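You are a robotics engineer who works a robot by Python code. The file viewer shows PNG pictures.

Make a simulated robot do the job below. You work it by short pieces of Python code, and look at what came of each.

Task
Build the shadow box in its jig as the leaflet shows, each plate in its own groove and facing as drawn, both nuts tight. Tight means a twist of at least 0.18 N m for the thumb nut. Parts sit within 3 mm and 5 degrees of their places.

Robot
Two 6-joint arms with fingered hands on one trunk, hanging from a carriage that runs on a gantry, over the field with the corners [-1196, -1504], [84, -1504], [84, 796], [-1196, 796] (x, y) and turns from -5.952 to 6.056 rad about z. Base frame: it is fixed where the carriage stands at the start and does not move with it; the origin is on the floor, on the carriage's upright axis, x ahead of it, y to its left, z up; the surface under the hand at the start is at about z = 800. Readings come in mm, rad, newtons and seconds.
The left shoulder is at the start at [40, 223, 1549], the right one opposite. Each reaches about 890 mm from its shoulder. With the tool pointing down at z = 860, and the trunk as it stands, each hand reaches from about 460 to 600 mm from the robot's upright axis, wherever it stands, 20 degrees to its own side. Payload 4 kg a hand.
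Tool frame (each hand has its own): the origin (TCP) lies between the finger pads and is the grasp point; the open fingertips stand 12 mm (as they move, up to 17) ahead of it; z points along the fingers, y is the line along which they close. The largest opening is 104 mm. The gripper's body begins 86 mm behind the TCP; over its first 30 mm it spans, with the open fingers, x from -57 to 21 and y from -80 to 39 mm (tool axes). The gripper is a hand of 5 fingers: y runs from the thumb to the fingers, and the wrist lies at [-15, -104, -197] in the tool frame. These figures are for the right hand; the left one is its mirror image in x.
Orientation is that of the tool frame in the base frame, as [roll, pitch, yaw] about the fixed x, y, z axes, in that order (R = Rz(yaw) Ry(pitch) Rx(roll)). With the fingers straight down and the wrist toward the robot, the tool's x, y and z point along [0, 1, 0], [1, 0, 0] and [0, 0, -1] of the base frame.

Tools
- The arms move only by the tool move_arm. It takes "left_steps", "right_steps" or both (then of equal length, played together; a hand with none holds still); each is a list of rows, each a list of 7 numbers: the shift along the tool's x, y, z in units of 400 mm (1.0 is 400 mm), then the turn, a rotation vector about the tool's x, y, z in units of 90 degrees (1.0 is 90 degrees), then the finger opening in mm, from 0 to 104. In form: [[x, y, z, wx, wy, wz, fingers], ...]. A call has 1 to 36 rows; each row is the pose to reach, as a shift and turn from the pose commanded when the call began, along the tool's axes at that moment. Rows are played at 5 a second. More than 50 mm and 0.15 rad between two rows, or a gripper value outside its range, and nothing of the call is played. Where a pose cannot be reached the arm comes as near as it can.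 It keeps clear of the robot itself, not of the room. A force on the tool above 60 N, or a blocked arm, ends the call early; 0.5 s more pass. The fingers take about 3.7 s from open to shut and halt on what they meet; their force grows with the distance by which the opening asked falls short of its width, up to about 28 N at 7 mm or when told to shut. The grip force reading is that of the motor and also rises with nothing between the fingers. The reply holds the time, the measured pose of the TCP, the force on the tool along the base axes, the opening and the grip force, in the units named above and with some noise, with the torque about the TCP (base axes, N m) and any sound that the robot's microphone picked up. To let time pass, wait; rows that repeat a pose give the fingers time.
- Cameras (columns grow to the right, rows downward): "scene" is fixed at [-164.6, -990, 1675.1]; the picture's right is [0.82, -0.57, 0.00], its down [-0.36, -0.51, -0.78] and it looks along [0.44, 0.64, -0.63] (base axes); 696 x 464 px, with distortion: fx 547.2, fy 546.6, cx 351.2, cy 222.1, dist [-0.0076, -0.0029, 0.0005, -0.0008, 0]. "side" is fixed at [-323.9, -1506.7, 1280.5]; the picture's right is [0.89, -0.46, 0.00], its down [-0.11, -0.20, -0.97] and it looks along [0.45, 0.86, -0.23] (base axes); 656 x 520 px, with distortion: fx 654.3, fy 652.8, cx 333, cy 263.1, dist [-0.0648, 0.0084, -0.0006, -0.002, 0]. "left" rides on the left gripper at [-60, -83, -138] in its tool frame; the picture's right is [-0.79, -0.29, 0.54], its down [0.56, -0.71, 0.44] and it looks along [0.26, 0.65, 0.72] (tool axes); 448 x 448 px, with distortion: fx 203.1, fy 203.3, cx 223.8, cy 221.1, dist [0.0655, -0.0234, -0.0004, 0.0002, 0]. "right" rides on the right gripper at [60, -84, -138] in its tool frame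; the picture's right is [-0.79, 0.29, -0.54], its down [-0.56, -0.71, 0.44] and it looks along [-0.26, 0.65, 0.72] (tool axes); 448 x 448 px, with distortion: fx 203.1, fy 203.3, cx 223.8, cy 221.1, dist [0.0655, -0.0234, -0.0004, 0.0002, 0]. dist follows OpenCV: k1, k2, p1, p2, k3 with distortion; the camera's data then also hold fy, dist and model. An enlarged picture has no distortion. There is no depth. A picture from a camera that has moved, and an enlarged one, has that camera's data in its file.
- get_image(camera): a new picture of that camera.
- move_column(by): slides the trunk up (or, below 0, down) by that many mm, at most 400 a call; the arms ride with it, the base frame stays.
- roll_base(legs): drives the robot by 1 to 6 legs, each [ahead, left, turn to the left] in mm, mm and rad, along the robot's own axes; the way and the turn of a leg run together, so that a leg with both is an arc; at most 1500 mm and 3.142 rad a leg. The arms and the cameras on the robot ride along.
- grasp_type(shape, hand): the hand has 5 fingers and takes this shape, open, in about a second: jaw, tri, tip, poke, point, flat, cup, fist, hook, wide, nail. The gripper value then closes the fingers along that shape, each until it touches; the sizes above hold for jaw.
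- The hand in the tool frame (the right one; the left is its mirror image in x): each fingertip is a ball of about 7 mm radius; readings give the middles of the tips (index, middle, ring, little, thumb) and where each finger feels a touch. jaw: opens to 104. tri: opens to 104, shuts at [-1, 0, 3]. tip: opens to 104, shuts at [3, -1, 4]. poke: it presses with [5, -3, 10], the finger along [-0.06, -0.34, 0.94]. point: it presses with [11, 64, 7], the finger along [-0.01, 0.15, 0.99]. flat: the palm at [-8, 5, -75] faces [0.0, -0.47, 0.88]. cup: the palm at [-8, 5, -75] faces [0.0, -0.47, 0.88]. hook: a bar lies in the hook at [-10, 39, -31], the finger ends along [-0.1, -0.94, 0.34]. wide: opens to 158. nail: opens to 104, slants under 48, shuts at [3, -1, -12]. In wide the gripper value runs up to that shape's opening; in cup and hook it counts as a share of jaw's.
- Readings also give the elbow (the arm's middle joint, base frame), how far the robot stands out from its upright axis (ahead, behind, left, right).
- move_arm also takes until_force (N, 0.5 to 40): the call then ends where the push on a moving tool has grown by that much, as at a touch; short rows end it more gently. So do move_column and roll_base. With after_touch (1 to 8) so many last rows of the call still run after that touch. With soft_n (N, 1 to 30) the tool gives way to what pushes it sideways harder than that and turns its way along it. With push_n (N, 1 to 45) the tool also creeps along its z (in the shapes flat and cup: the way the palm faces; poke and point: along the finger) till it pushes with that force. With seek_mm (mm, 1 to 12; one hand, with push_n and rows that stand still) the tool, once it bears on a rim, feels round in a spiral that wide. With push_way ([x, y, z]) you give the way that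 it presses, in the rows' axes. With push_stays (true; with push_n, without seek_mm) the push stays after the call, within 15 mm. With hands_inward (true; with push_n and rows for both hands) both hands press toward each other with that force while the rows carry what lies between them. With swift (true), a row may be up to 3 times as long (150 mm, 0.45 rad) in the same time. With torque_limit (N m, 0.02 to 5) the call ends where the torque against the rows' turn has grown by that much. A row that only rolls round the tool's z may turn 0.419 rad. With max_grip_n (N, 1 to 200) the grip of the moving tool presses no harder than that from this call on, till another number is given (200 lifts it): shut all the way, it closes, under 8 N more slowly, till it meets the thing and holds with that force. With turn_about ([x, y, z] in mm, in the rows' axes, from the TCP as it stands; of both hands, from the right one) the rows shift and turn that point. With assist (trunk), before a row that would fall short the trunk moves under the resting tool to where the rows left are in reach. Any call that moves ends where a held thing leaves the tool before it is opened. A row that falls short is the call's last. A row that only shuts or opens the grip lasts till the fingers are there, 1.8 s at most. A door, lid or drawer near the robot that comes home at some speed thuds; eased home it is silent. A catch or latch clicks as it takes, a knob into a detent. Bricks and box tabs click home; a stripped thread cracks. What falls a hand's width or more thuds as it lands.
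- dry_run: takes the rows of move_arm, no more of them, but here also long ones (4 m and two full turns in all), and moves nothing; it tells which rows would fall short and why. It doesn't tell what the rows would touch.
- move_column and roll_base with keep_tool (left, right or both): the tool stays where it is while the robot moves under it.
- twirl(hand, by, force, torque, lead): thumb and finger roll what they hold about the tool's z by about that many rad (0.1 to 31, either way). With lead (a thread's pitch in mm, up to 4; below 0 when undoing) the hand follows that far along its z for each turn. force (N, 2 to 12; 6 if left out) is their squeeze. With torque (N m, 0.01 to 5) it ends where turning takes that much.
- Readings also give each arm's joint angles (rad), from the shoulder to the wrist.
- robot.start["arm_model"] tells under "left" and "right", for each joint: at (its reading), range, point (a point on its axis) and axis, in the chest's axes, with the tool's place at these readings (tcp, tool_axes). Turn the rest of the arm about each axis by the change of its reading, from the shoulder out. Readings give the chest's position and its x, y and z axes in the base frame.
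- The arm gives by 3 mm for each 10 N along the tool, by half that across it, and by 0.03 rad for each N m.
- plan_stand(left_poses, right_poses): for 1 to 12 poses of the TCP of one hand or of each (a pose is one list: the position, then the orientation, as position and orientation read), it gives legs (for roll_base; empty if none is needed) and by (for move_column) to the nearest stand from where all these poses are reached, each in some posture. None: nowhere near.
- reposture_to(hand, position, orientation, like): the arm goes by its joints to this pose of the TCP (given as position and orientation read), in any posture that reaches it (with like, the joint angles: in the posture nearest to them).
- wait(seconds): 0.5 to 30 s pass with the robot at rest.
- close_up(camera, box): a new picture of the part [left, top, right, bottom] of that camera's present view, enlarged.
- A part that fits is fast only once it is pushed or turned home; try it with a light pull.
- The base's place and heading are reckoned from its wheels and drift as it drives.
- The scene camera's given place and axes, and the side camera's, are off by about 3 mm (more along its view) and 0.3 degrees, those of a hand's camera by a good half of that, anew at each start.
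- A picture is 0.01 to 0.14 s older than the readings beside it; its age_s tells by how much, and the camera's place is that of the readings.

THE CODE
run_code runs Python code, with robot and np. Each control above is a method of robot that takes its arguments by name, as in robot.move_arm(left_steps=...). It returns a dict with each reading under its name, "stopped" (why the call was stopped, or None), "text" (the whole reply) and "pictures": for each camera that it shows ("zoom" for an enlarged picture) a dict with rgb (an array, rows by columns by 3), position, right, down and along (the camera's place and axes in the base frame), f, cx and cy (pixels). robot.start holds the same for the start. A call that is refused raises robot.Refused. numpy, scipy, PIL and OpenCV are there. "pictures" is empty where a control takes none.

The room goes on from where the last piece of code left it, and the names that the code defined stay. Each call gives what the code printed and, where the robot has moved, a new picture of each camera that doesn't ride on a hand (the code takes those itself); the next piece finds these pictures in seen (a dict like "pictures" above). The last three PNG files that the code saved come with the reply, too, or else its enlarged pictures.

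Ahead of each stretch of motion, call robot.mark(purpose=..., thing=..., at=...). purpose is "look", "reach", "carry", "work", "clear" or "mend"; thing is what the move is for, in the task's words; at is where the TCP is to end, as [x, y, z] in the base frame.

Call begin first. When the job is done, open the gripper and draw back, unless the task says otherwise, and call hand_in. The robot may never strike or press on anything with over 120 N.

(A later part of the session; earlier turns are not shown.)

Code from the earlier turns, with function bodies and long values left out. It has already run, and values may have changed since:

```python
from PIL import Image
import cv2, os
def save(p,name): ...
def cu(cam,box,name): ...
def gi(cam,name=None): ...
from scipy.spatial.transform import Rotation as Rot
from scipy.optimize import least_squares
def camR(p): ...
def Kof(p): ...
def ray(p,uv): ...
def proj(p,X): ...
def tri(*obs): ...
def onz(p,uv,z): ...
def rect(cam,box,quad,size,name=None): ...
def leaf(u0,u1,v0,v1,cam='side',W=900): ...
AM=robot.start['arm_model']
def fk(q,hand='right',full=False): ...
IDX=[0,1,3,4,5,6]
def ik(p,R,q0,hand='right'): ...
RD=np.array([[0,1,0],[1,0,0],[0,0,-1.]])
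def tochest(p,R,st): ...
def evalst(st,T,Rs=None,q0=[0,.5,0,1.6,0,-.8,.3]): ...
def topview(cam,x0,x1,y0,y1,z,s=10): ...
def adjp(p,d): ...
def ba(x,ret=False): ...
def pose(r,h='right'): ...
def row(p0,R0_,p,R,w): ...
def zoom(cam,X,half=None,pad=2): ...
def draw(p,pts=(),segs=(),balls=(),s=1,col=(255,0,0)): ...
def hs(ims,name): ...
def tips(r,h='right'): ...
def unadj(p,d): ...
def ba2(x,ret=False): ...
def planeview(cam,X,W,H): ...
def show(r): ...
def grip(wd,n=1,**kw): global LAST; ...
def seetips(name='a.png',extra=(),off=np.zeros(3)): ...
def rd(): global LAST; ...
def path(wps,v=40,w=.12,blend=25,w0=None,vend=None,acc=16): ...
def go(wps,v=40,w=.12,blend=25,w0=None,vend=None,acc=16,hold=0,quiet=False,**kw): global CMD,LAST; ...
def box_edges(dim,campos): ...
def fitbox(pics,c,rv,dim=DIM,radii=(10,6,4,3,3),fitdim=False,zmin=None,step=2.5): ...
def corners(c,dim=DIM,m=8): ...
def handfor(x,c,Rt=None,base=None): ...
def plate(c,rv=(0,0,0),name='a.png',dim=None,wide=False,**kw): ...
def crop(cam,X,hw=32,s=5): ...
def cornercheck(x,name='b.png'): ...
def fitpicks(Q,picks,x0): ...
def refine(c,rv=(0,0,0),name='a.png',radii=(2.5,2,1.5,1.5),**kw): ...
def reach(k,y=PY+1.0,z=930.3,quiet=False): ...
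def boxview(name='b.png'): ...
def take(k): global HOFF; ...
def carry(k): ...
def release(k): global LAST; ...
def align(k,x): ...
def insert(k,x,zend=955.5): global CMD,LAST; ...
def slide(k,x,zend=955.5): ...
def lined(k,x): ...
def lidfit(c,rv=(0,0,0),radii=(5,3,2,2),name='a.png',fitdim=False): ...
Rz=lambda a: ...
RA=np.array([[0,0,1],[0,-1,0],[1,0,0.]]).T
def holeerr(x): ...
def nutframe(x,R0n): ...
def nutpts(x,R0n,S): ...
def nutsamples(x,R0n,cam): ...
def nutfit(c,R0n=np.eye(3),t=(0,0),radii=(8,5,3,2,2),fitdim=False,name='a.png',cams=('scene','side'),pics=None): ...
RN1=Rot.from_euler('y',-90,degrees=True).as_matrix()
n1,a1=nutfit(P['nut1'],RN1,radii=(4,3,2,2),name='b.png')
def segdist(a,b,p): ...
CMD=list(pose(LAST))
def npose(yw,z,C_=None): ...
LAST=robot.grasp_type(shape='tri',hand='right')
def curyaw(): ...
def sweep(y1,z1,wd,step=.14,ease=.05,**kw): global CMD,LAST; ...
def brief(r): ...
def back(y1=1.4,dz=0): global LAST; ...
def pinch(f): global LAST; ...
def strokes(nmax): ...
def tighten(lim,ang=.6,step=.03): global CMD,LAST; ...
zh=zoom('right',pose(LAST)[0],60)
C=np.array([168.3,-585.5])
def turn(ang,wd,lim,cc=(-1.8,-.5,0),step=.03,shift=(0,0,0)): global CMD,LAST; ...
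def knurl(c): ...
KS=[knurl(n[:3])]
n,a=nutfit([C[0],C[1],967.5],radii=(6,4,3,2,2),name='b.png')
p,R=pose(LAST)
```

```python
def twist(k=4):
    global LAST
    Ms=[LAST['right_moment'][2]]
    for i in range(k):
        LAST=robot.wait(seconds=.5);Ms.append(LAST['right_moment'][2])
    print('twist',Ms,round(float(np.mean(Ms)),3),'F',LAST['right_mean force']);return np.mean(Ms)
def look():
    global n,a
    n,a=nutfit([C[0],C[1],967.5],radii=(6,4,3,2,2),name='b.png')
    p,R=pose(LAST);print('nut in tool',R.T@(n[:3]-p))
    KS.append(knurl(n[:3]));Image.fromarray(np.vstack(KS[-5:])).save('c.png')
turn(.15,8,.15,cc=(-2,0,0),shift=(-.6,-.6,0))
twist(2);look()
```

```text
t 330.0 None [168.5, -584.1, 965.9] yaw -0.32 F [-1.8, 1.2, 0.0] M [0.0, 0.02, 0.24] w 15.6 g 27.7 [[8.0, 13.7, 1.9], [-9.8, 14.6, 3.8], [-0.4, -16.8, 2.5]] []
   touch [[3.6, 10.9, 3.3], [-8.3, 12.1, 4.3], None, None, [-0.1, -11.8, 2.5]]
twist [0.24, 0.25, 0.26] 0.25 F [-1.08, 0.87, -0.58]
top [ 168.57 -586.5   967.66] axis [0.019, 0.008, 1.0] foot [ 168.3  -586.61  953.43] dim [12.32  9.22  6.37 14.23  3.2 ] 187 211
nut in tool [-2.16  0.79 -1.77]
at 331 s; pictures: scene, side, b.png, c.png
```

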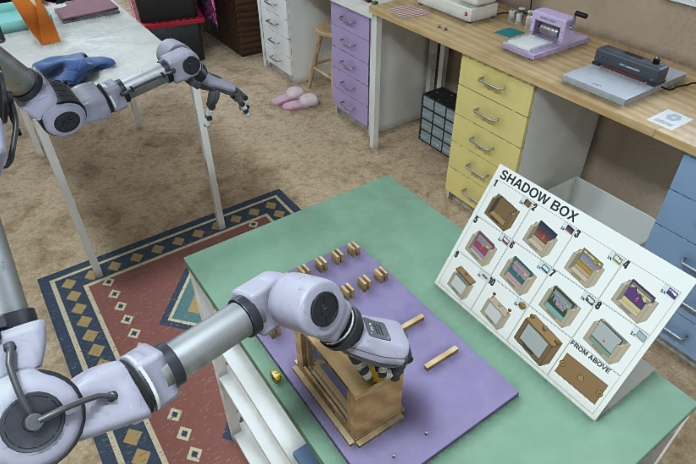

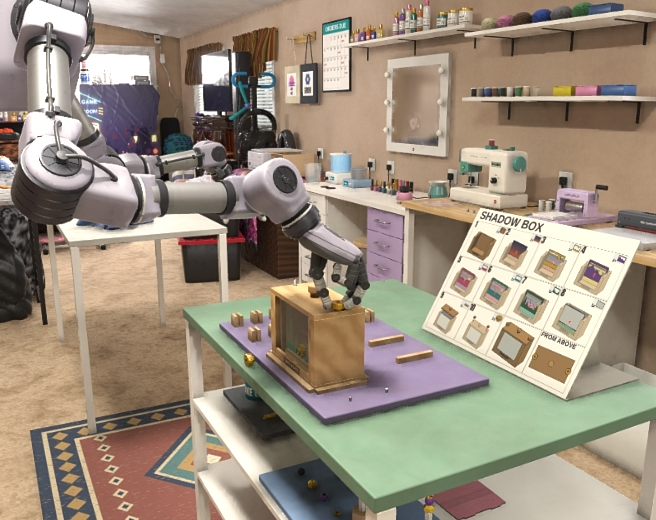

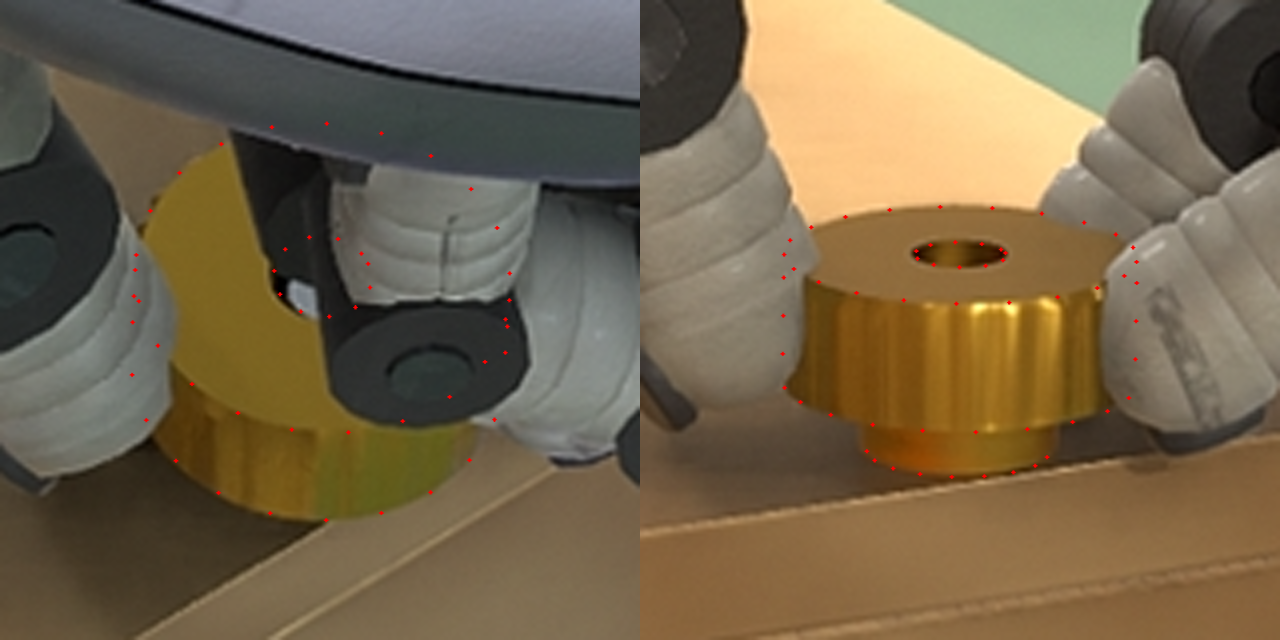

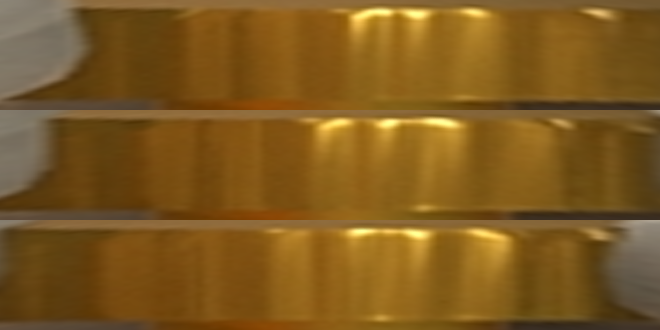

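```python
turn(.06,8,.15,cc=(-2,0,0),shift=(-.3,0,0))
look()
n1,a1=nutfit(n1[:3],RN1,radii=(6,4,3,2,2),name='a.png')
st=(-249.5,-91,1426.8,0)
def plan_side(el,roll):
    R=Rot.from_euler('y',el).as_matrix()@Rot.from_euler('x',roll).as_matrix()@RA
    return R
for roll in(0,):
    R=plan_side(0,roll)
    for t in[(72,-399,816),(20,-399,816),(0,-399,860),(0,-399,950)]:
        q,e,m=ik(*tochest(t,R,st),[-.4,-.1,0,1.3,.8,.9,.9]);pts=fk(q,full=True)[2]+st[:3]
        print(t,round(e,1),round(m,2),q,pts[3].round(),pts[5].round())
```

```text
t 331.7 None [168.2, -584.1, 965.9] yaw -0.38 F [0.2, -0.1, -0.3] M [0.02, -0.05, 0.29] w 15.6 g 28.2 [[8.0, 13.7, 1.9], [-9.8, 14.6, 3.8], [-1.5, -15.0, 4.1]] []
   touch [[3.9, 10.7, 2.8], [-7.8, 11.9, 4.3], None, None, [-1.0, -11.9, 3.1]]
top [ 168.11 -586.38  967.66] axis [0.017, 0.008, 1.0] foot [ 167.87 -586.49  953.43] dim [12.32  9.22  6.37 14.23  3.2 ] 173 210
nut in tool [-2.14  0.76 -1.77]
top [  71.26 -399.13  814.54] axis [-0.999, -0.044, -0.013] foot [  85.48 -398.5   814.73] dim [12.32  9.22  6.37 14.23  3.2 ] 331 343
(72, -399, 816) 0.0 0.29 [-0.25 -0.11  0.    0.94  0.71  1.08  1.05] [-266. -275. 1088.] [-125. -295.  801.]
(20, -399, 816) 0.0 0.28 [-0.36 -0.12  0.    0.98  0.68  1.13  1.11] [-300. -273. 1096.] [-177. -295.  801.]
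(0, -399, 860) 0.0 0.26 [-0.54 -0.14  0.    1.32  0.69  1.    1.01] [-360. -267. 1120.] [-197. -295.  845.]
(0, -399, 950) 0.0 0.22 [-0.76 -0.18  0.    1.8   0.77  0.78  0.81] [-421. -251. 1161.] [-197. -295.  935.]
at 332 s; pictures: scene, side, b.png, c.png, a.png
```

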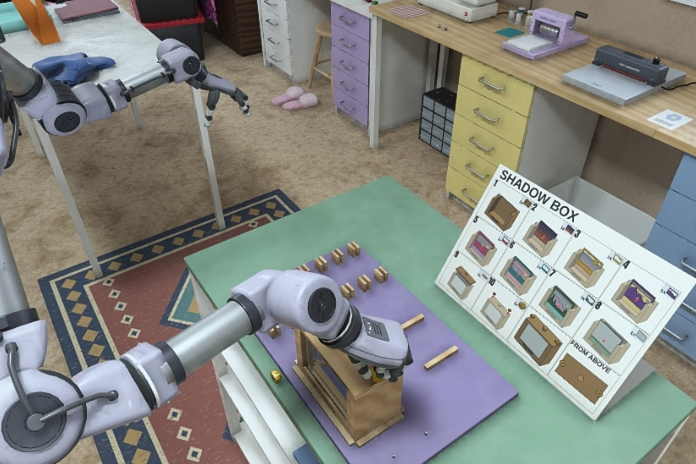

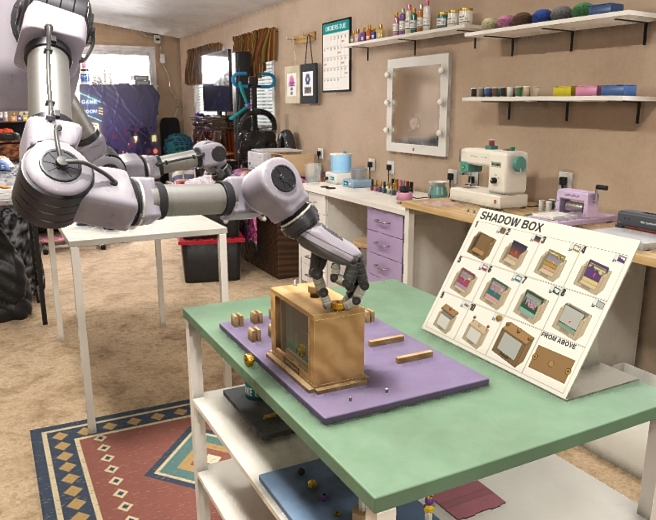

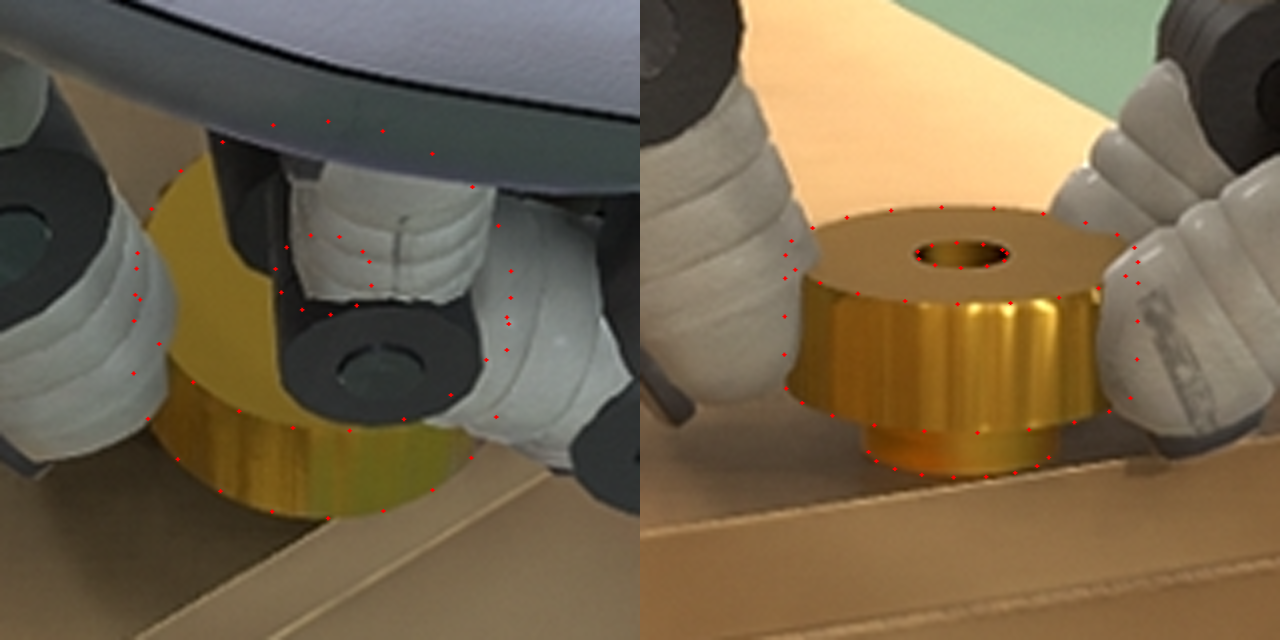

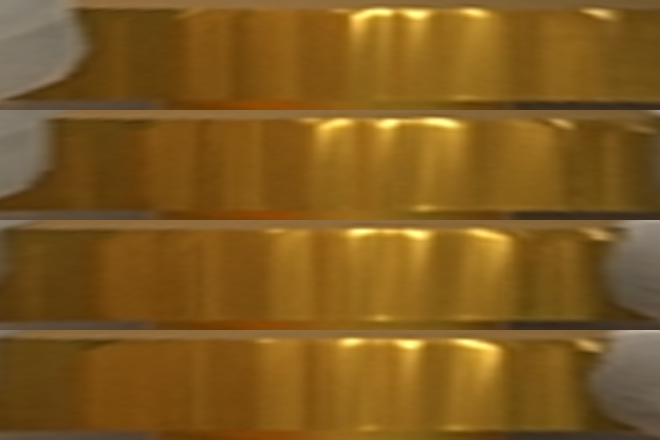

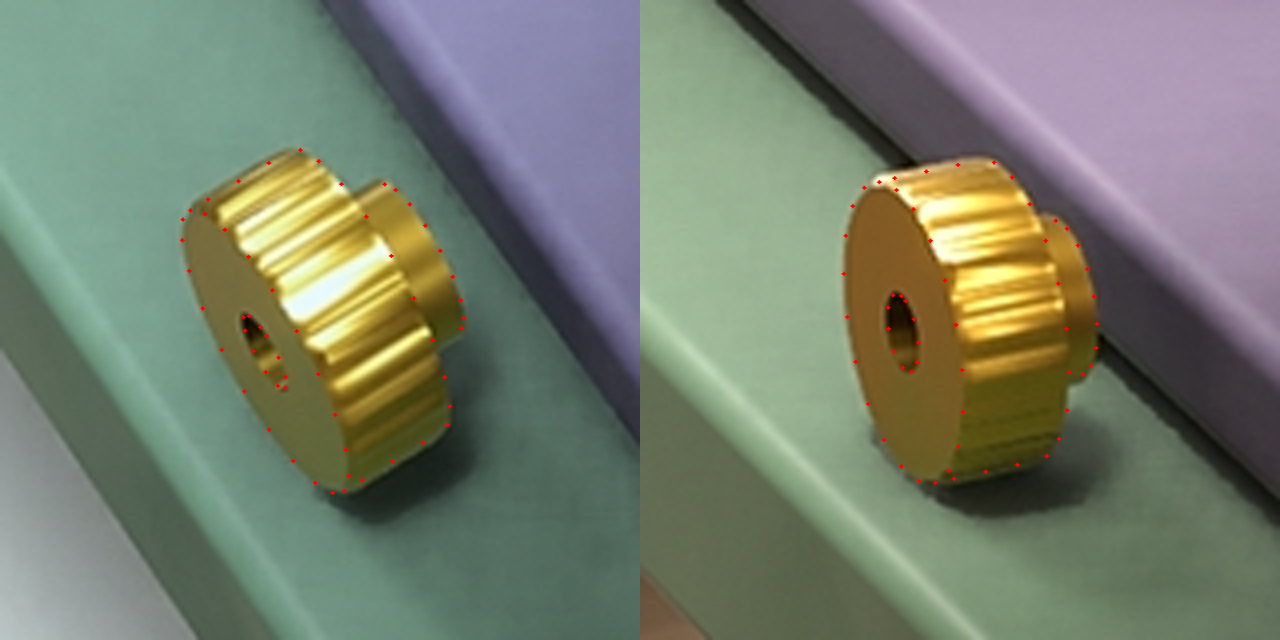

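```python
RH=Rz(.035)@Rot.from_euler('x',.2).as_matrix()@RA
NO=np.array([3.2,-1.5,-.9])
G1=n1[:3]-RH@NO+[.2,.4,0];print(G1)
PRE=G1+[-55,-2,8]
HP=np.array([[0,0,12],[10,60,10],[0,-62,10],[-58,30,-25],[-58,-20,-60],[24,60,-40],[-58,60,-90],[75,-90,-140],[-60,-90,-110],[-15,-104,-197]],float)
def boxd(P_,lo,hi):return np.linalg.norm(np.maximum(0,np.maximum(lo-P_,P_-hi)),axis=1).min()
def sim(qa,qb):
    for t in np.linspace(0,1,11):
        q=qa+(qb-qa)*t;p,R=fk(q);p=p+st[:3];H=HP@R.T+p
        print(round(t,1),p.round(),'box',round(boxd(H,np.array([120,-600,800]),np.array([217,-404,978]))),'table',round(boxd(H,np.array([62,-950,0]),np.array([670,30,803]))),'z',R[:,2])
qpre,e,m=ik(*tochest(PRE,RH,st),[-.4,-.1,0,1.3,.8,.9,.9]);print(qpre,e,m)
qa,e,m=ik(*tochest((130,-560,1020),Rz(-.5)@RD,st),LAST['right_joint angles']);print(qa,e,m)
sim(qa,qpre)
qb,e,m=ik(*tochest((168,-416,1012),Rz(-.15)@RD,st),[-.17,.2,0,2.1,0,-1.3,.2]);print(qb,e,m)
qup,e,m=ik(*tochest(G1+[-45,0,25],RH,st),qpre)
sim(qup,qb)
```

```text
[  72.39 -399.53  811.11]
[-0.46 -0.11  0.    1.19  0.74  0.91  1.18] 9.865573047227367e-12 0.29290789087113095
[-0.51  0.99  0.    2.16  0.23 -1.11  1.17] 2.4537286062829094e-13 0.35646123525747964
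0.0 [ 130. -560. 1020.] box 30 table 205 z [ 0. -0. -1.]
0.1 [ 137. -540.  982.] box 0 table 168 z [ 0.08  0.19 -0.98]
0.2 [ 142. -520.  951.] box 0 table 137 z [ 0.19  0.36 -0.92]
0.3 [ 146. -502.  926.] box 0 table 109 z [ 0.31  0.49 -0.82]
0.4 [ 146. -486.  906.] box 0 table 77 z [ 0.44  0.57 -0.69]
0.5 [ 142. -473.  888.] box 0 table 49 z [ 0.58  0.6  -0.55]
0.6 [ 132. -462.  873.] box 0 table 25 z [ 0.71  0.58 -0.4 ]
0.7 [ 115. -452.  858.] box 0 table 3 z [ 0.83  0.5  -0.27]
0.8 [  90. -440.  843.] box 0 table 0 z [ 0.92  0.37 -0.15]
0.9 [  57. -424.  830.] box 40 table 26 z [ 0.98  0.21 -0.06]
1.0 [  17. -402.  819.] box 90 table 35 z [1.   0.03 0.  ]
[-0.15  0.21  0.    2.19  0.06 -1.4   0.26] 2.811399866758096e-13 0.3217960357658254
0.0 [  27. -400.  836.] box 80 table 38 z [1.   0.03 0.  ]
0.1 [  86. -381.  847.] box 10 table 0 z [ 0.97  0.23 -0.08]
0.2 [ 133. -361.  861.] box 0 table 3 z [ 0.9   0.39 -0.17]
0.3 [ 167. -343.  877.] box 0 table 25 z [ 0.81  0.52 -0.29]
0.4 [ 191. -331.  891.] box 0 table 48 z [ 0.69  0.59 -0.42]
0.5 [ 205. -326.  906.] box 0 table 73 z [ 0.56  0.6  -0.57]
0.6 [ 211. -330.  921.] box 0 table 100 z [ 0.43  0.55 -0.71]
0.7 [ 209. -342.  938.] box 0 table 118 z [ 0.31  0.46 -0.83]
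0.8 [ 202. -362.  958.] box 0 table 139 z [ 0.2   0.32 -0.93]
0.9 [ 188. -388.  983.] box 18 table 166 z [ 0.1   0.16 -0.98]
1.0 [ 168. -416. 1012.] box 22 table 197 z [ 0.  0. -1.]
at 332 s; pictures: none, as the robot has not moved
```

```python
from scipy.special import comb
BLO,BHI=np.array([120,-600,800.]),np.array([217,-404,978.]);TLO,THI=np.array([62,-950,0.]),np.array([670,30,803.])
def sdist(P_,lo,hi):
    d=np.maximum(lo-P_,P_-hi);return np.linalg.norm(np.maximum(d,0),axis=1)+np.minimum(d.max(1),0)
def bez(Cp,t):
    n_=len(Cp)-1;return sum(comb(n_,i)*(t**i*(1-t)**(n_-i))[:,None]*Cp[i] for i in range(n_+1))
def jointpath(qa,qb,guide):
    """joint Bezier whose TCP follows the guide Bezier"""
    ts=np.linspace(0,1,19)[1:-1];Gp=bez(np.array(guide,float),ts);rg=np.array(AM['right']['range'])[IDX]
    def Cp(x):
        c=np.zeros((6,7));c[0]=qa;c[-1]=qb;c[1:-1][:,IDX]=x.reshape(4,6);return c
    def f(x):
        c=Cp(x);Qs=bez(c,ts);r=[]
        for q,g in zip(Qs,Gp):
            r+=list((fk(q)[0]+st[:3]-g)/6)
            r+=list(30*np.maximum(0,.2-np.minimum(q[IDX]-rg[:,0],rg[:,1]-q[IDX])))
        return np.r_[r,3*np.diff(c,2,axis=0).ravel(),1.5*np.diff(c,1,axis=0).ravel()]
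    x0=np.array([qa+(qb-qa)*t for t in(.2,.4,.6,.8)])[:,IDX].ravel()
    return Cp(least_squares(f,x0,max_nfev=25).x)
def jposes(c,pa,Ra,pb,Rb,N=120):
    ts=np.linspace(0,1,N);Qs=bez(c,ts);F=[fk(q) for q in Qs]
    ea=pa-(F[0][0]+st[:3]);eb=pb-(F[-1][0]+st[:3])
    return [(f[0]+st[:3]+ea*(1-t)+eb*t,Rot.from_matrix(f[1]).as_matrix(),q) for f,t,q in zip(F,ts,Qs)]
def resample(PS,v=34,w=.125,jq=.16):
    d=[0]+[max(np.linalg.norm(b[0]-a[0])/v,Rot.from_matrix(a[1].T@b[1]).magnitude()/w,np.abs(a[2]-b[2]).max()/jq) for a,b in zip(PS,PS[1:])]
    L=np.cumsum(d);k=1
    while True:
        s=np.array([min(1,.3*(i+1),.25*(k-i)) for i in range(k)])
        if s.sum()>=L[-1]:break
        k+=1
    ss=np.cumsum(s)*L[-1]/s.sum()
    return [PS[int(np.abs(L-x).argmin())] for x in ss]
pa,Ra=CMD;qa,_,_=ik(*tochest(pa,Ra,st),LAST['right_joint angles'])
PRE=G1+[-32,-1,2];qpre,_,_=ik(*tochest(PRE,RH,st),qpre)
c1=jointpath(qa,qpre,[pa,pa+[10,0,130],[-30,-500,1030],PRE+[-75,0,10],PRE])
W1=resample(jposes(c1,pa,Ra,PRE,RH,400))
for p,R,q in W1:
    H=HP@R.T+p;H[1]=p+R@[10,35,10];H[2]=p+R@[0,-36,10]
    print(p.round(),q,round(sdist(H,BLO,BHI-[0,0,10]).min()),round(sdist(H,TLO,THI).min()))
rows1=[row(*CMD,p,R,38) for p,R,q in W1]
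print(len(rows1),robot.dry_run(right_steps=rows1)['text'])
```

```text
[ 169. -585.  975.] [-0.3   0.76  0.    1.91  0.27 -1.01  0.73] -5 160
[ 167. -584.  990.] [-0.32  0.78  0.    1.96  0.22 -1.03  0.73] 10 175
[ 159. -581. 1008.] [-0.37  0.81  0.    2.04  0.15 -1.05  0.72] 28 193
[ 142. -572. 1023.] [-0.46  0.84  0.    2.12  0.06 -1.06  0.71] 43 206
[ 116. -555. 1027.] [-0.57  0.86  0.    2.21 -0.03 -1.05  0.71] 48 211
[  89. -535. 1019.] [-0.68  0.86  0.    2.26 -0.09 -1.01  0.71] 41 204
[  67. -517. 1004.] [-0.76  0.83  0.    2.28 -0.12 -0.94  0.72] 31 189
[  46. -499.  984.] [-0.82  0.78  0.    2.27 -0.13 -0.85  0.74] 39 169
[  29. -483.  961.] [-0.86  0.72  0.    2.24 -0.11 -0.74  0.77] 47 149
[  16. -469.  939.] [-0.88  0.66  0.    2.18 -0.08 -0.62  0.79] 48 129
[   7. -458.  922.] [-0.88  0.6   0.    2.13 -0.04 -0.52  0.82] 54 114
[   2. -448.  905.] [-0.88  0.55  0.    2.07 -0.   -0.41  0.84] 61 101
[  -1. -440.  893.] [-0.87  0.49  0.    2.02  0.04 -0.32  0.86] 66 91
[  -3. -433.  880.] [-0.86  0.44  0.    1.95  0.08 -0.22  0.89] 70 81
[  -2. -427.  871.] [-0.84  0.39  0.    1.9   0.12 -0.13  0.91] 73 73
[  -1. -422.  862.] [-0.82  0.34  0.    1.83  0.17 -0.04  0.93] 76 66
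[   2. -418.  855.] [-0.79  0.3   0.    1.77  0.21  0.04  0.95] 78 59
[   5. -415.  849.] [-0.77  0.26  0.    1.72  0.26  0.12  0.97] 79 54
[   9. -413.  843.] [-0.74  0.22  0.    1.66  0.3   0.2   0.99] 76 48
[  13. -411.  838.] [-0.71  0.17  0.    1.6   0.35  0.29  1.01] 74 43
[  18. -410.  833.] [-0.67  0.13  0.    1.54  0.4   0.37  1.03] 72 39
[  22. -409.  830.] [-0.64  0.09  0.    1.48  0.45  0.45  1.05] 70 34
[  26. -408.  826.] [-0.6   0.06  0.    1.42  0.5   0.53  1.07] 68 31
[  29. -408.  823.] [-0.56  0.02  0.    1.36  0.55  0.61  1.09] 68 27
[  33. -407.  819.] [-0.52 -0.02  0.    1.3   0.61  0.7   1.11] 67 23
[  36. -405.  817.] [-0.47 -0.05  0.    1.23  0.67  0.78  1.14] 67 19
[  38. -403.  815.] [-0.43 -0.08  0.    1.19  0.71  0.84  1.15] 68 16
[  40. -402.  814.] [-0.41 -0.1   0.    1.16  0.73  0.88  1.16] 68 15
[  40. -401.  813.] [-0.4  -0.11  0.    1.14  0.75  0.91  1.17] 68 14
29 every row is in reach
right fingertips at the last pose, as now bent (base frame): [[44.0, -415.0, 818.0], [45.0, -412.0, 801.0], [-25.0, -393.0, 788.0], [-31.0, -387.0, 773.0], [43.0, -384.0, 816.0]]
at 332 s; pictures: scene, side
```

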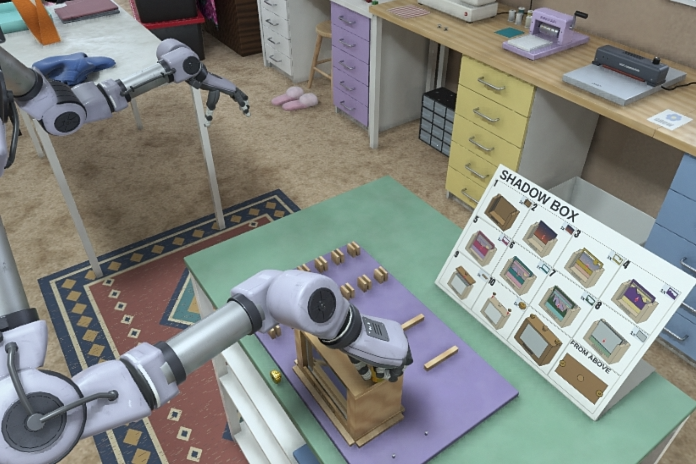

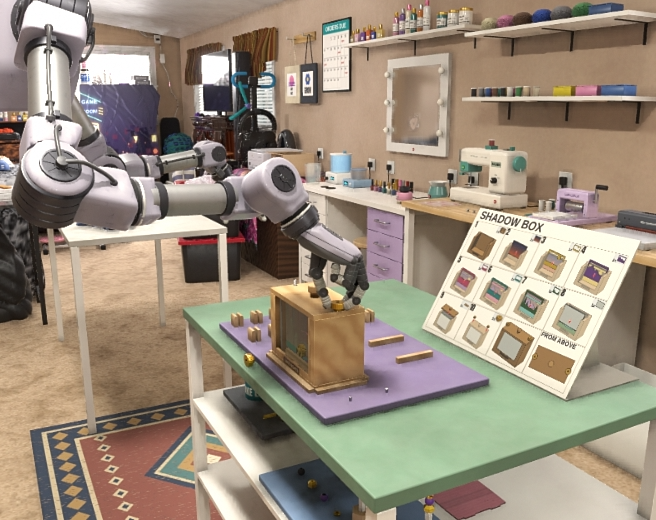

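```python
robot.mark(purpose='clear',thing='thumb nut',at=[165,-583,1008])
LAST=robot.move_arm(right_steps=[[0,0,0,0,0,0,36]]);brief(LAST)
p=CMD[0]
go([([p[0],p[1],1008],CMD[1],46)],w0=36,v=18,vend=8,acc=10)
robot.mark(purpose='reach',thing='thumb nut on its rim',at=[float(v) for v in G1])
LAST=robot.grasp_type(shape='tip',hand='right')
pa,Ra=CMD;qa,_,_=ik(*tochest(pa,Ra,st),LAST['right_joint angles'])
PRE=G1+[-36,-1,2];qpre,_,_=ik(*tochest(PRE,RH,st),qpre)
c1=jointpath(qa,qpre,[pa,pa+[-70,20,45],[-40,-480,990],PRE+[-70,0,10],PRE])
W1=resample(jposes(c1,pa,Ra,PRE,RH,400))
cl=[(round(sdist(HP@R.T+p,BLO,BHI).min()),round(sdist(HP@R.T+p,TLO,THI).min())) for p,R,q in W1];print(cl)
assert min(c_[0] for c_ in cl)>12 and min(c_[1] for c_ in cl)>9
rows1=[row(*CMD,p,R,max(38,100-5*i)) for i,(p,R,q) in enumerate(W1)]
t=robot.dry_run(right_steps=rows1)['text'];print(t);assert t.startswith('every')
LAST=robot.move_arm(right_steps=rows1);show(LAST)
CMD=list(pose(LAST)) if LAST['stopped'] else [W1[-1][0],W1[-1][1]]
print(pose(LAST)[0]-PRE,Rot.from_matrix(pose(LAST)[1]@RH.T).as_rotvec())
n1,a1=nutfit(n1[:3],RN1,radii=(6,4,3,2,2),name='b.png')
A,B=seetips(extra=[n1[:3]])
zh=zoom('right',n1[:3],50);hs([draw(zh,pts=[n1[:3]],s=2)],'c.png')
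```

```text
t 333.8 None [167.7, -584.2, 966.8] yaw -0.39 F [0.46, 0.29, -0.62] M [0.03, -0.01, 0.01] w 37.8 g 0.0 [[8.3, 25.7, 3.8], [-10.0, 24.8, 3.6], [-1.1, -27.5, 3.3]] []
t 335.0 stop None p [167.6, -583.4, 1009.8] o [-3.139, -0.003, 1.181] F [0.3, 1.0, 0.4] M [0.01, 0.0, -0.03] w 45.8 g 0.1
    right_fingertips: [[7.8, 30.9, 4.3], [-10.2, 30.5, 4.1], [-25.4, -7.1, -56.3], [-42.3, -8.6, -61.3], [-0.9, -30.1, 3.4]]
    right_joint angles: [-0.342, 0.916, 0.0, 1.997, 0.368, -1.042, 0.873]
    right joints allow a turn about the tool's z of: [1.571, -2.269]
    robot x, y, heading: [-247.9, -94.5, 0.001]
    chest position: [-249.2, -91.3, 1426.8]
    err [-0.98  1.12  1.8 ]
[(21, 196), (25, 200), (30, 205), (29, 204), (21, 196), (7, 182), (23, 165), (40, 145), (51, 127), (59, 112), (64, 99), (67, 89), (69, 79), (69, 71), (69, 64), (68, 58), (67, 51), (66, 46), (66, 41), (65, 36), (65, 31), (66, 27), (67, 23), (68, 20), (69, 17), (70, 16), (71, 16), (71, 16)]
Traceback (most recent call last):
  File "code87", line 13, in <module>
    assert min(c_[0] for c_ in cl)>12 and min(c_[1] for c_ in cl)>9
           ^^^^^^^^^^^^^^^^^^^^^^^^^^^^^^^^^^^^^^^^^^^^^^^^^^^^^^^^
AssertionError
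at 336 s; pictures: scene, side
```

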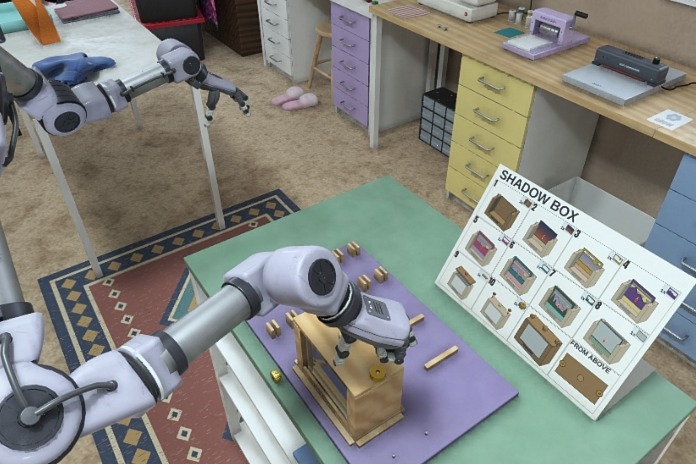

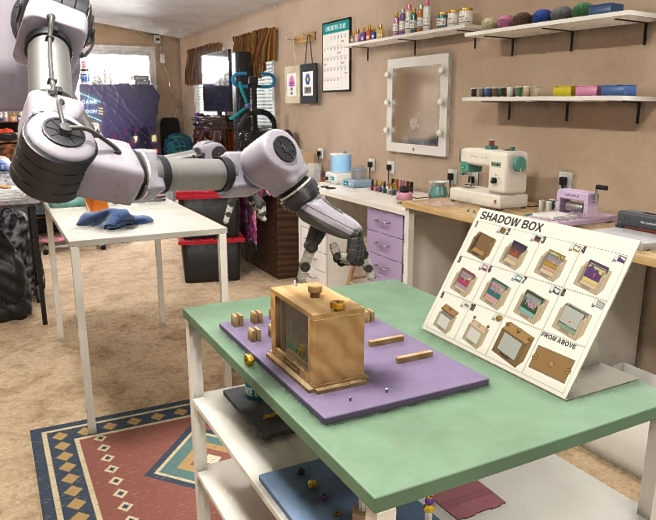

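```python
CMD[0]=CMD[0]+[-.6,.6,.9];pa,Ra=CMD
c1=jointpath(qa,qpre,[pa,pa+[-85,20,60],[-55,-480,1010],PRE+[-70,0,10],PRE])
W1=resample(jposes(c1,pa,Ra,PRE,RH,400))
cl=[(round(sdist(HP@R.T+p,BLO,BHI).min()),round(sdist(HP@R.T+p,TLO,THI).min())) for p,R,q in W1];print(cl)
assert min(c_[0] for c_ in cl)>12 and min(c_[1] for c_ in cl)>9
rows1=[row(*CMD,p,R,max(38,100-5*i)) for i,(p,R,q) in enumerate(W1)]
t=robot.dry_run(right_steps=rows1)['text'];print(t);assert t.startswith('every')
LAST=robot.move_arm(right_steps=rows1);show(LAST)
CMD=list(pose(LAST)) if LAST['stopped'] else [W1[-1][0],W1[-1][1]]
print(pose(LAST)[0]-PRE,Rot.from_matrix(pose(LAST)[1]@RH.T).as_rotvec())
n1b,a1b=nutfit(n1[:3],RN1,radii=(6,4,3,2,2),name='b.png')
A,B=seetips(extra=[n1[:3]])
zh=zoom('right',n1[:3],50);hs([draw(zh,pts=[n1[:3]],s=2)],'c.png')
```

```text
[(22, 197), (28, 203), (35, 210), (40, 214), (36, 211), (26, 201), (27, 186), (44, 166), (57, 146), (64, 129), (70, 114), (73, 101), (74, 91), (74, 82), (73, 74), (72, 66), (70, 59), (69, 53), (67, 48), (66, 42), (65, 37), (65, 33), (65, 28), (66, 24), (67, 20), (69, 17), (70, 16), (71, 16), (71, 16)]
every row is in reach
right fingertips at the last pose, as now bent (base frame): [[43.0, -459.0, 812.0], [-9.0, -397.0, 803.0], [-19.0, -390.0, 789.0], [-25.0, -385.0, 773.0], [36.0, -342.0, 825.0]]
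t 342.3 stop None p [36.6, -400.7, 812.2] o [-1.558, -1.366, -1.549] F [-0.7, -0.1, 0.0] M [0.01, 0.01, 0.0] w 37.2 g 0.1
    right_fingertips: [[8.3, 25.2, 4.0], [-10.0, -4.0, -46.9], [-26.6, -7.3, -55.1], [-42.1, -9.6, -61.3], [-0.1, -27.1, 3.1]]
    right_joint angles: [-0.405, -0.106, 0.0, 1.141, 0.749, 0.909, 1.176]
    right joints allow a turn about the tool's z of: [1.222, -0.349]
    robot x, y, heading: [-247.9, -94.5, 0.001]
    chest position: [-249.3, -91.3, 1426.8]
[ 0.21 -0.17 -0.91] [ 0. -0. -0.]
top [  71.26 -399.15  814.53] axis [-0.999, -0.046, -0.014] foot [  85.48 -398.5   814.73] dim [12.32  9.22  6.37 14.23  3.2 ] 326 342
at 342 s; pictures: scene, side, b.png, a.png, c.png
```

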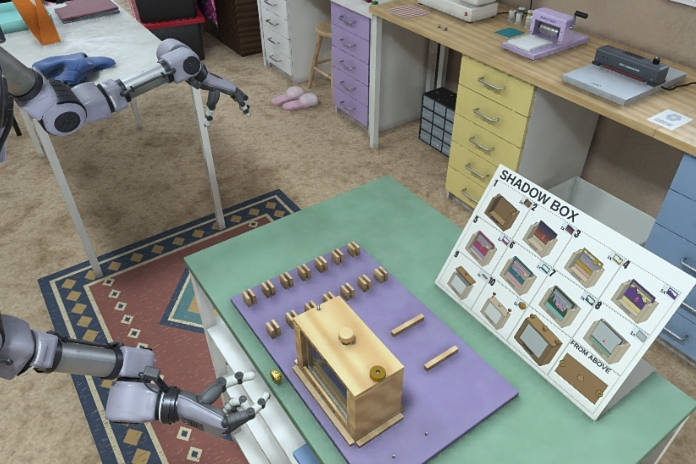

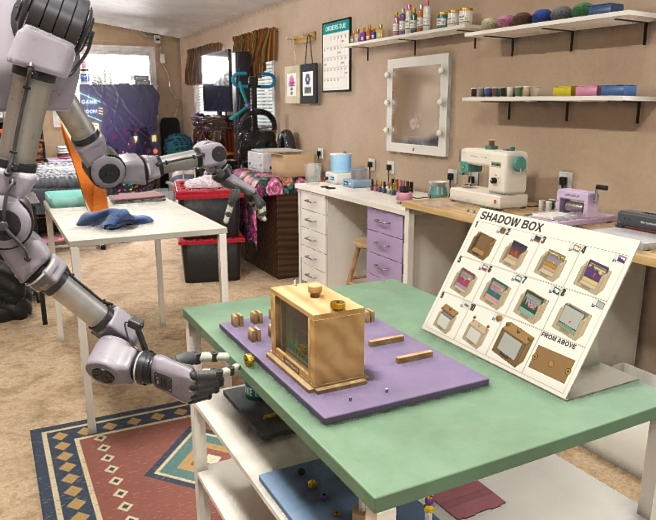

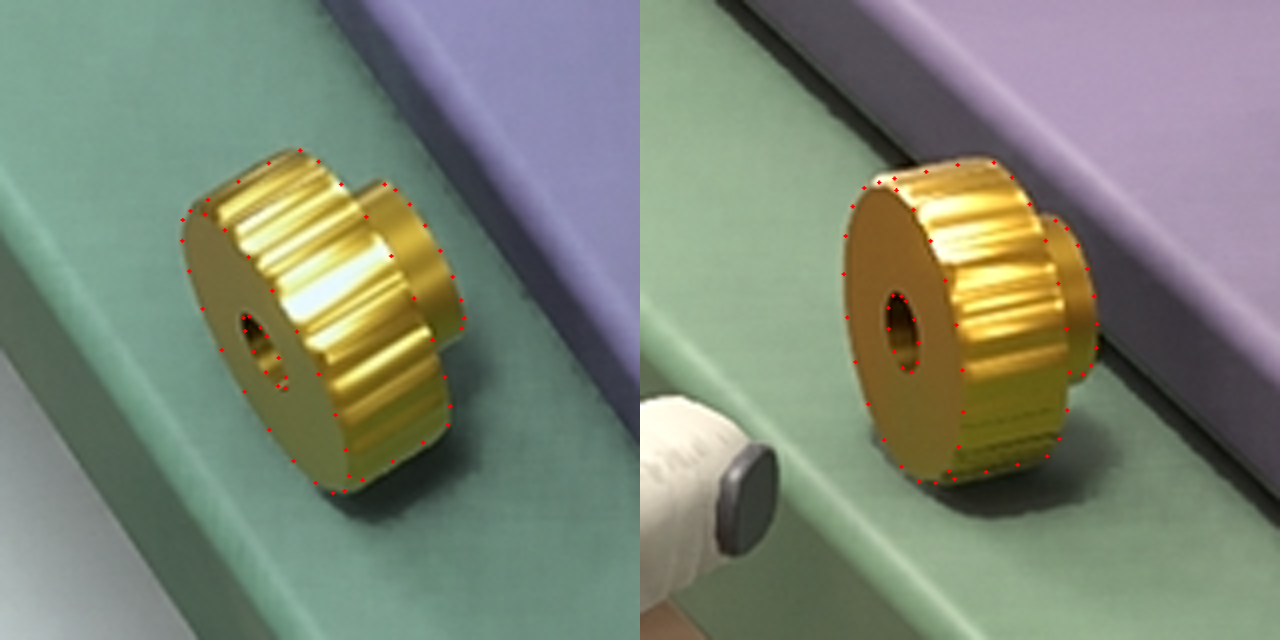

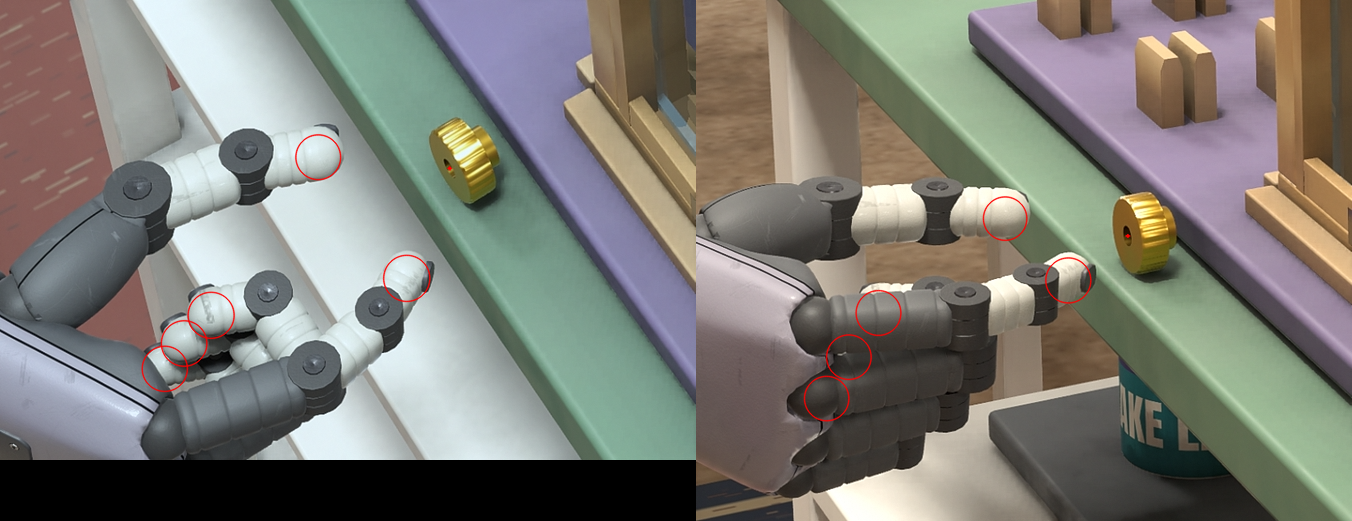

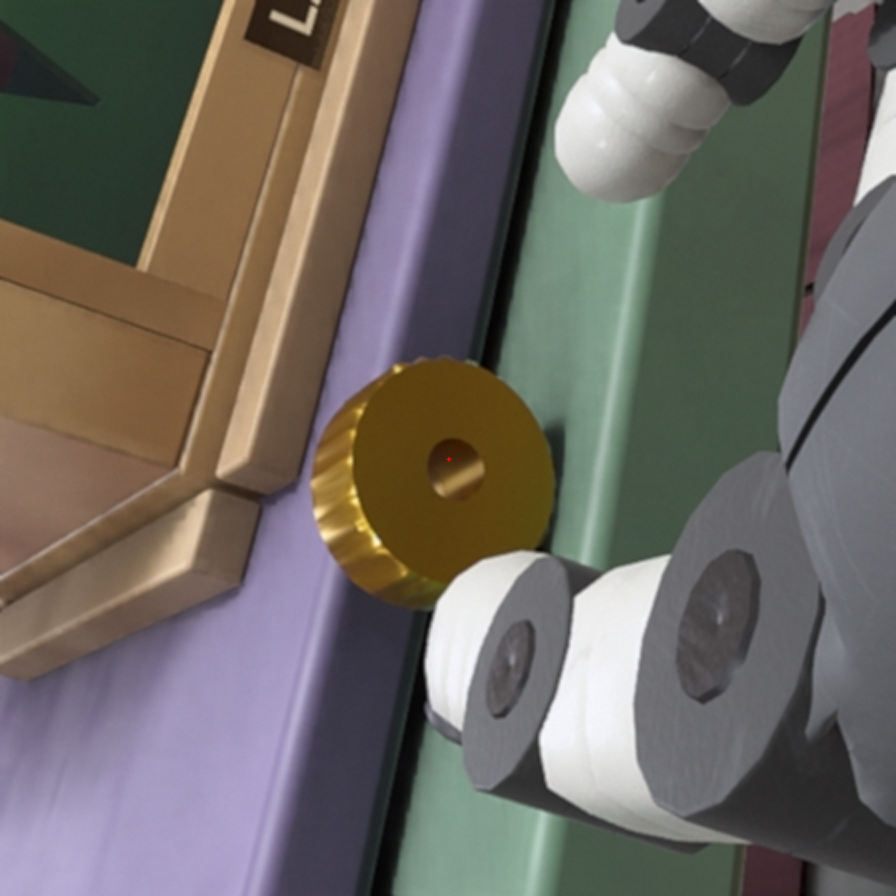

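```python
tp=tips(LAST)
d=[tri((A,ua),(B,ub))[0]-tp[i] for i,ua,ub in[(0,(408,274),(374,275)),(4,(316,152),(307,213))]];print(d,tp[[0,4]])
off=np.mean(d,0)*.7
G=n1[:3]-RH@NO-off+[0,0,.3];print(G)
go([(G+[-14,-.5,.5],RH,38),(G,RH,38)],v=5,acc=5,vend=2.5,blend=4,until_force=3)
n1b,a1b=nutfit(n1[:3],RN1,radii=(6,4,3,2,2),name='b.png')
A,B=seetips(extra=[n1[:3]]);print(tips(LAST)[[0,4]])
```

```text
[array([ 0.72, -0.13,  1.56]), array([-0.09,  0.86,  1.48])] [[  41.49 -426.91  815.21]
 [  38.77 -374.06  817.62]]
[  71.97 -400.19  810.35]
t 344.3 stop None p [73.0, -400.2, 809.5] o [-1.558, -1.366, -1.549] F [-0.4, 0.8, -0.1] M [0.02, 0.0, 0.0] w 37.2 g 0.1
    right_fingertips: [[8.3, 25.2, 4.0], [-10.0, -4.0, -46.9], [-26.6, -7.3, -55.1], [-42.1, -9.6, -61.3], [-0.1, -27.1, 3.1]]
    right_joint angles: [-0.323, -0.101, 0.0, 1.096, 0.78, 0.887, 1.14]
    right joints allow a turn about the tool's z of: [1.047, -0.349]
    robot x, y, heading: [-247.9, -94.5, 0.001]
    chest position: [-249.1, -91.2, 1426.8]
    err [ 1.03 -0.01 -0.85]
top [  71.28 -399.02  814.43] axis [-0.999, -0.051, -0.01] foot [  85.49 -398.29  814.57] dim [12.32  9.22  6.37 14.23  3.2 ] 287 314
[[  77.89 -426.41  812.51]
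 [  75.17 -373.56  814.92]]
at 344 s; pictures: scene, side, b.png, a.png
```

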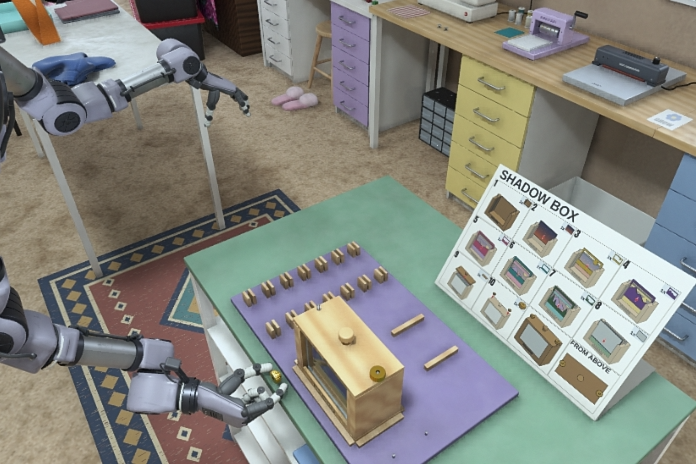

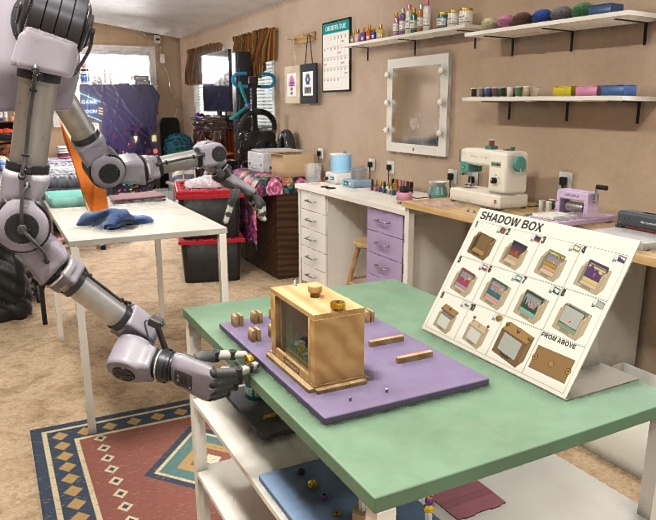

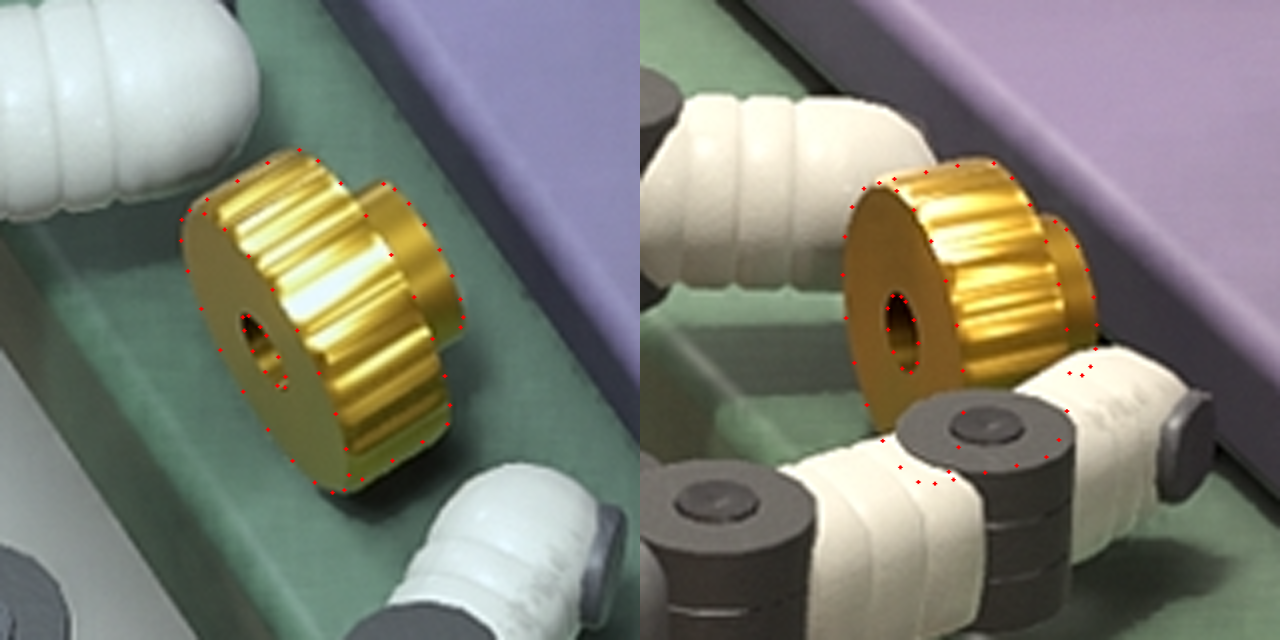

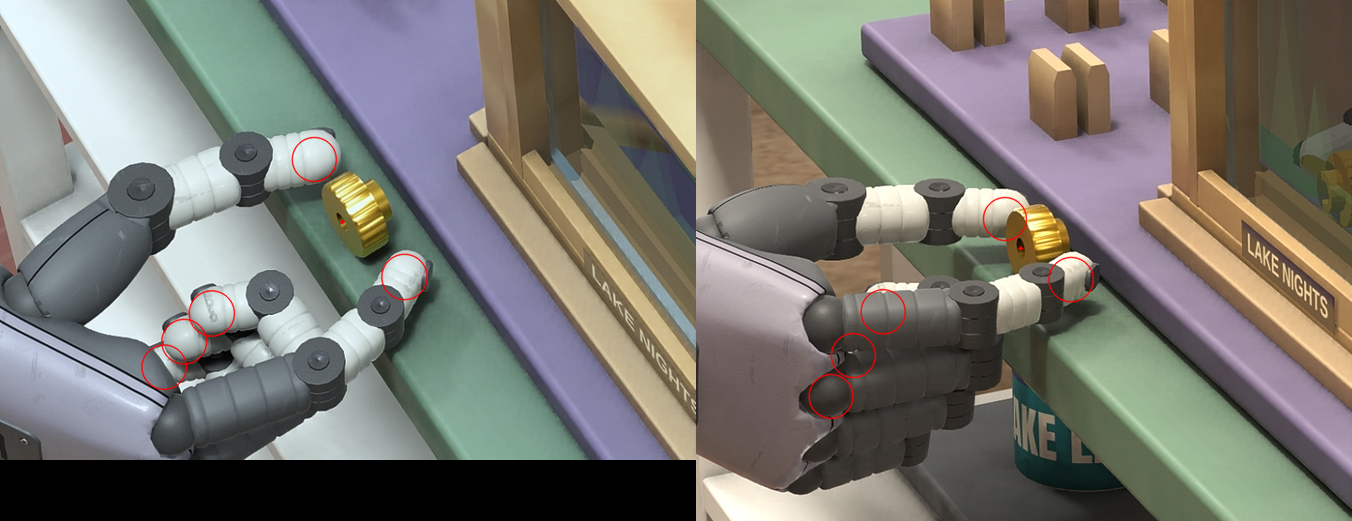

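```python
p=CMD[0]+[-1.0,0,-.2]
LAST=robot.move_arm(right_steps=[row(*CMD,p,RH,32),row(*CMD,p,RH,0)],max_grip_n=10);CMD=[p,RH];show(LAST)
n1b,a1b=nutfit(n1[:3],RN1,radii=(10,6,4,3,2,2),name='b.png')
```

```text
t 346.1 stop None p [73.2, -398.7, 810.5] o [-1.558, -1.366, -1.549] F [-0.2, 0.8, 0.7] M [0.05, 0.01, -0.01] w 22.7 g 9.2
    right_fingertips: [[6.5, 16.9, 3.6], [-9.8, -2.3, -52.3], [-26.4, -6.8, -61.8], [-42.4, -10.4, -67.5], [-1.5, -16.7, 2.3]]
    right_touch: [[6.2, 13.3, 3.2], -, -, -, [0.2, -11.3, 2.5]]
    right_joint angles: [-0.325, -0.103, 0.0, 1.098, 0.778, 0.887, 1.14]
    right joints allow a turn about the tool's z of: [1.047, -0.349]
    robot x, y, heading: [-247.9, -94.5, 0.001]
    chest position: [-249.2, -91.2, 1426.8]
top [  71.07 -401.75  814.02] axis [-0.999, -0.053, -0.009] foot [  85.29 -401.    814.15] dim [12.32  9.22  6.37 14.23  3.2 ] 231 259
at 346 s; pictures: scene, side, b.png
```

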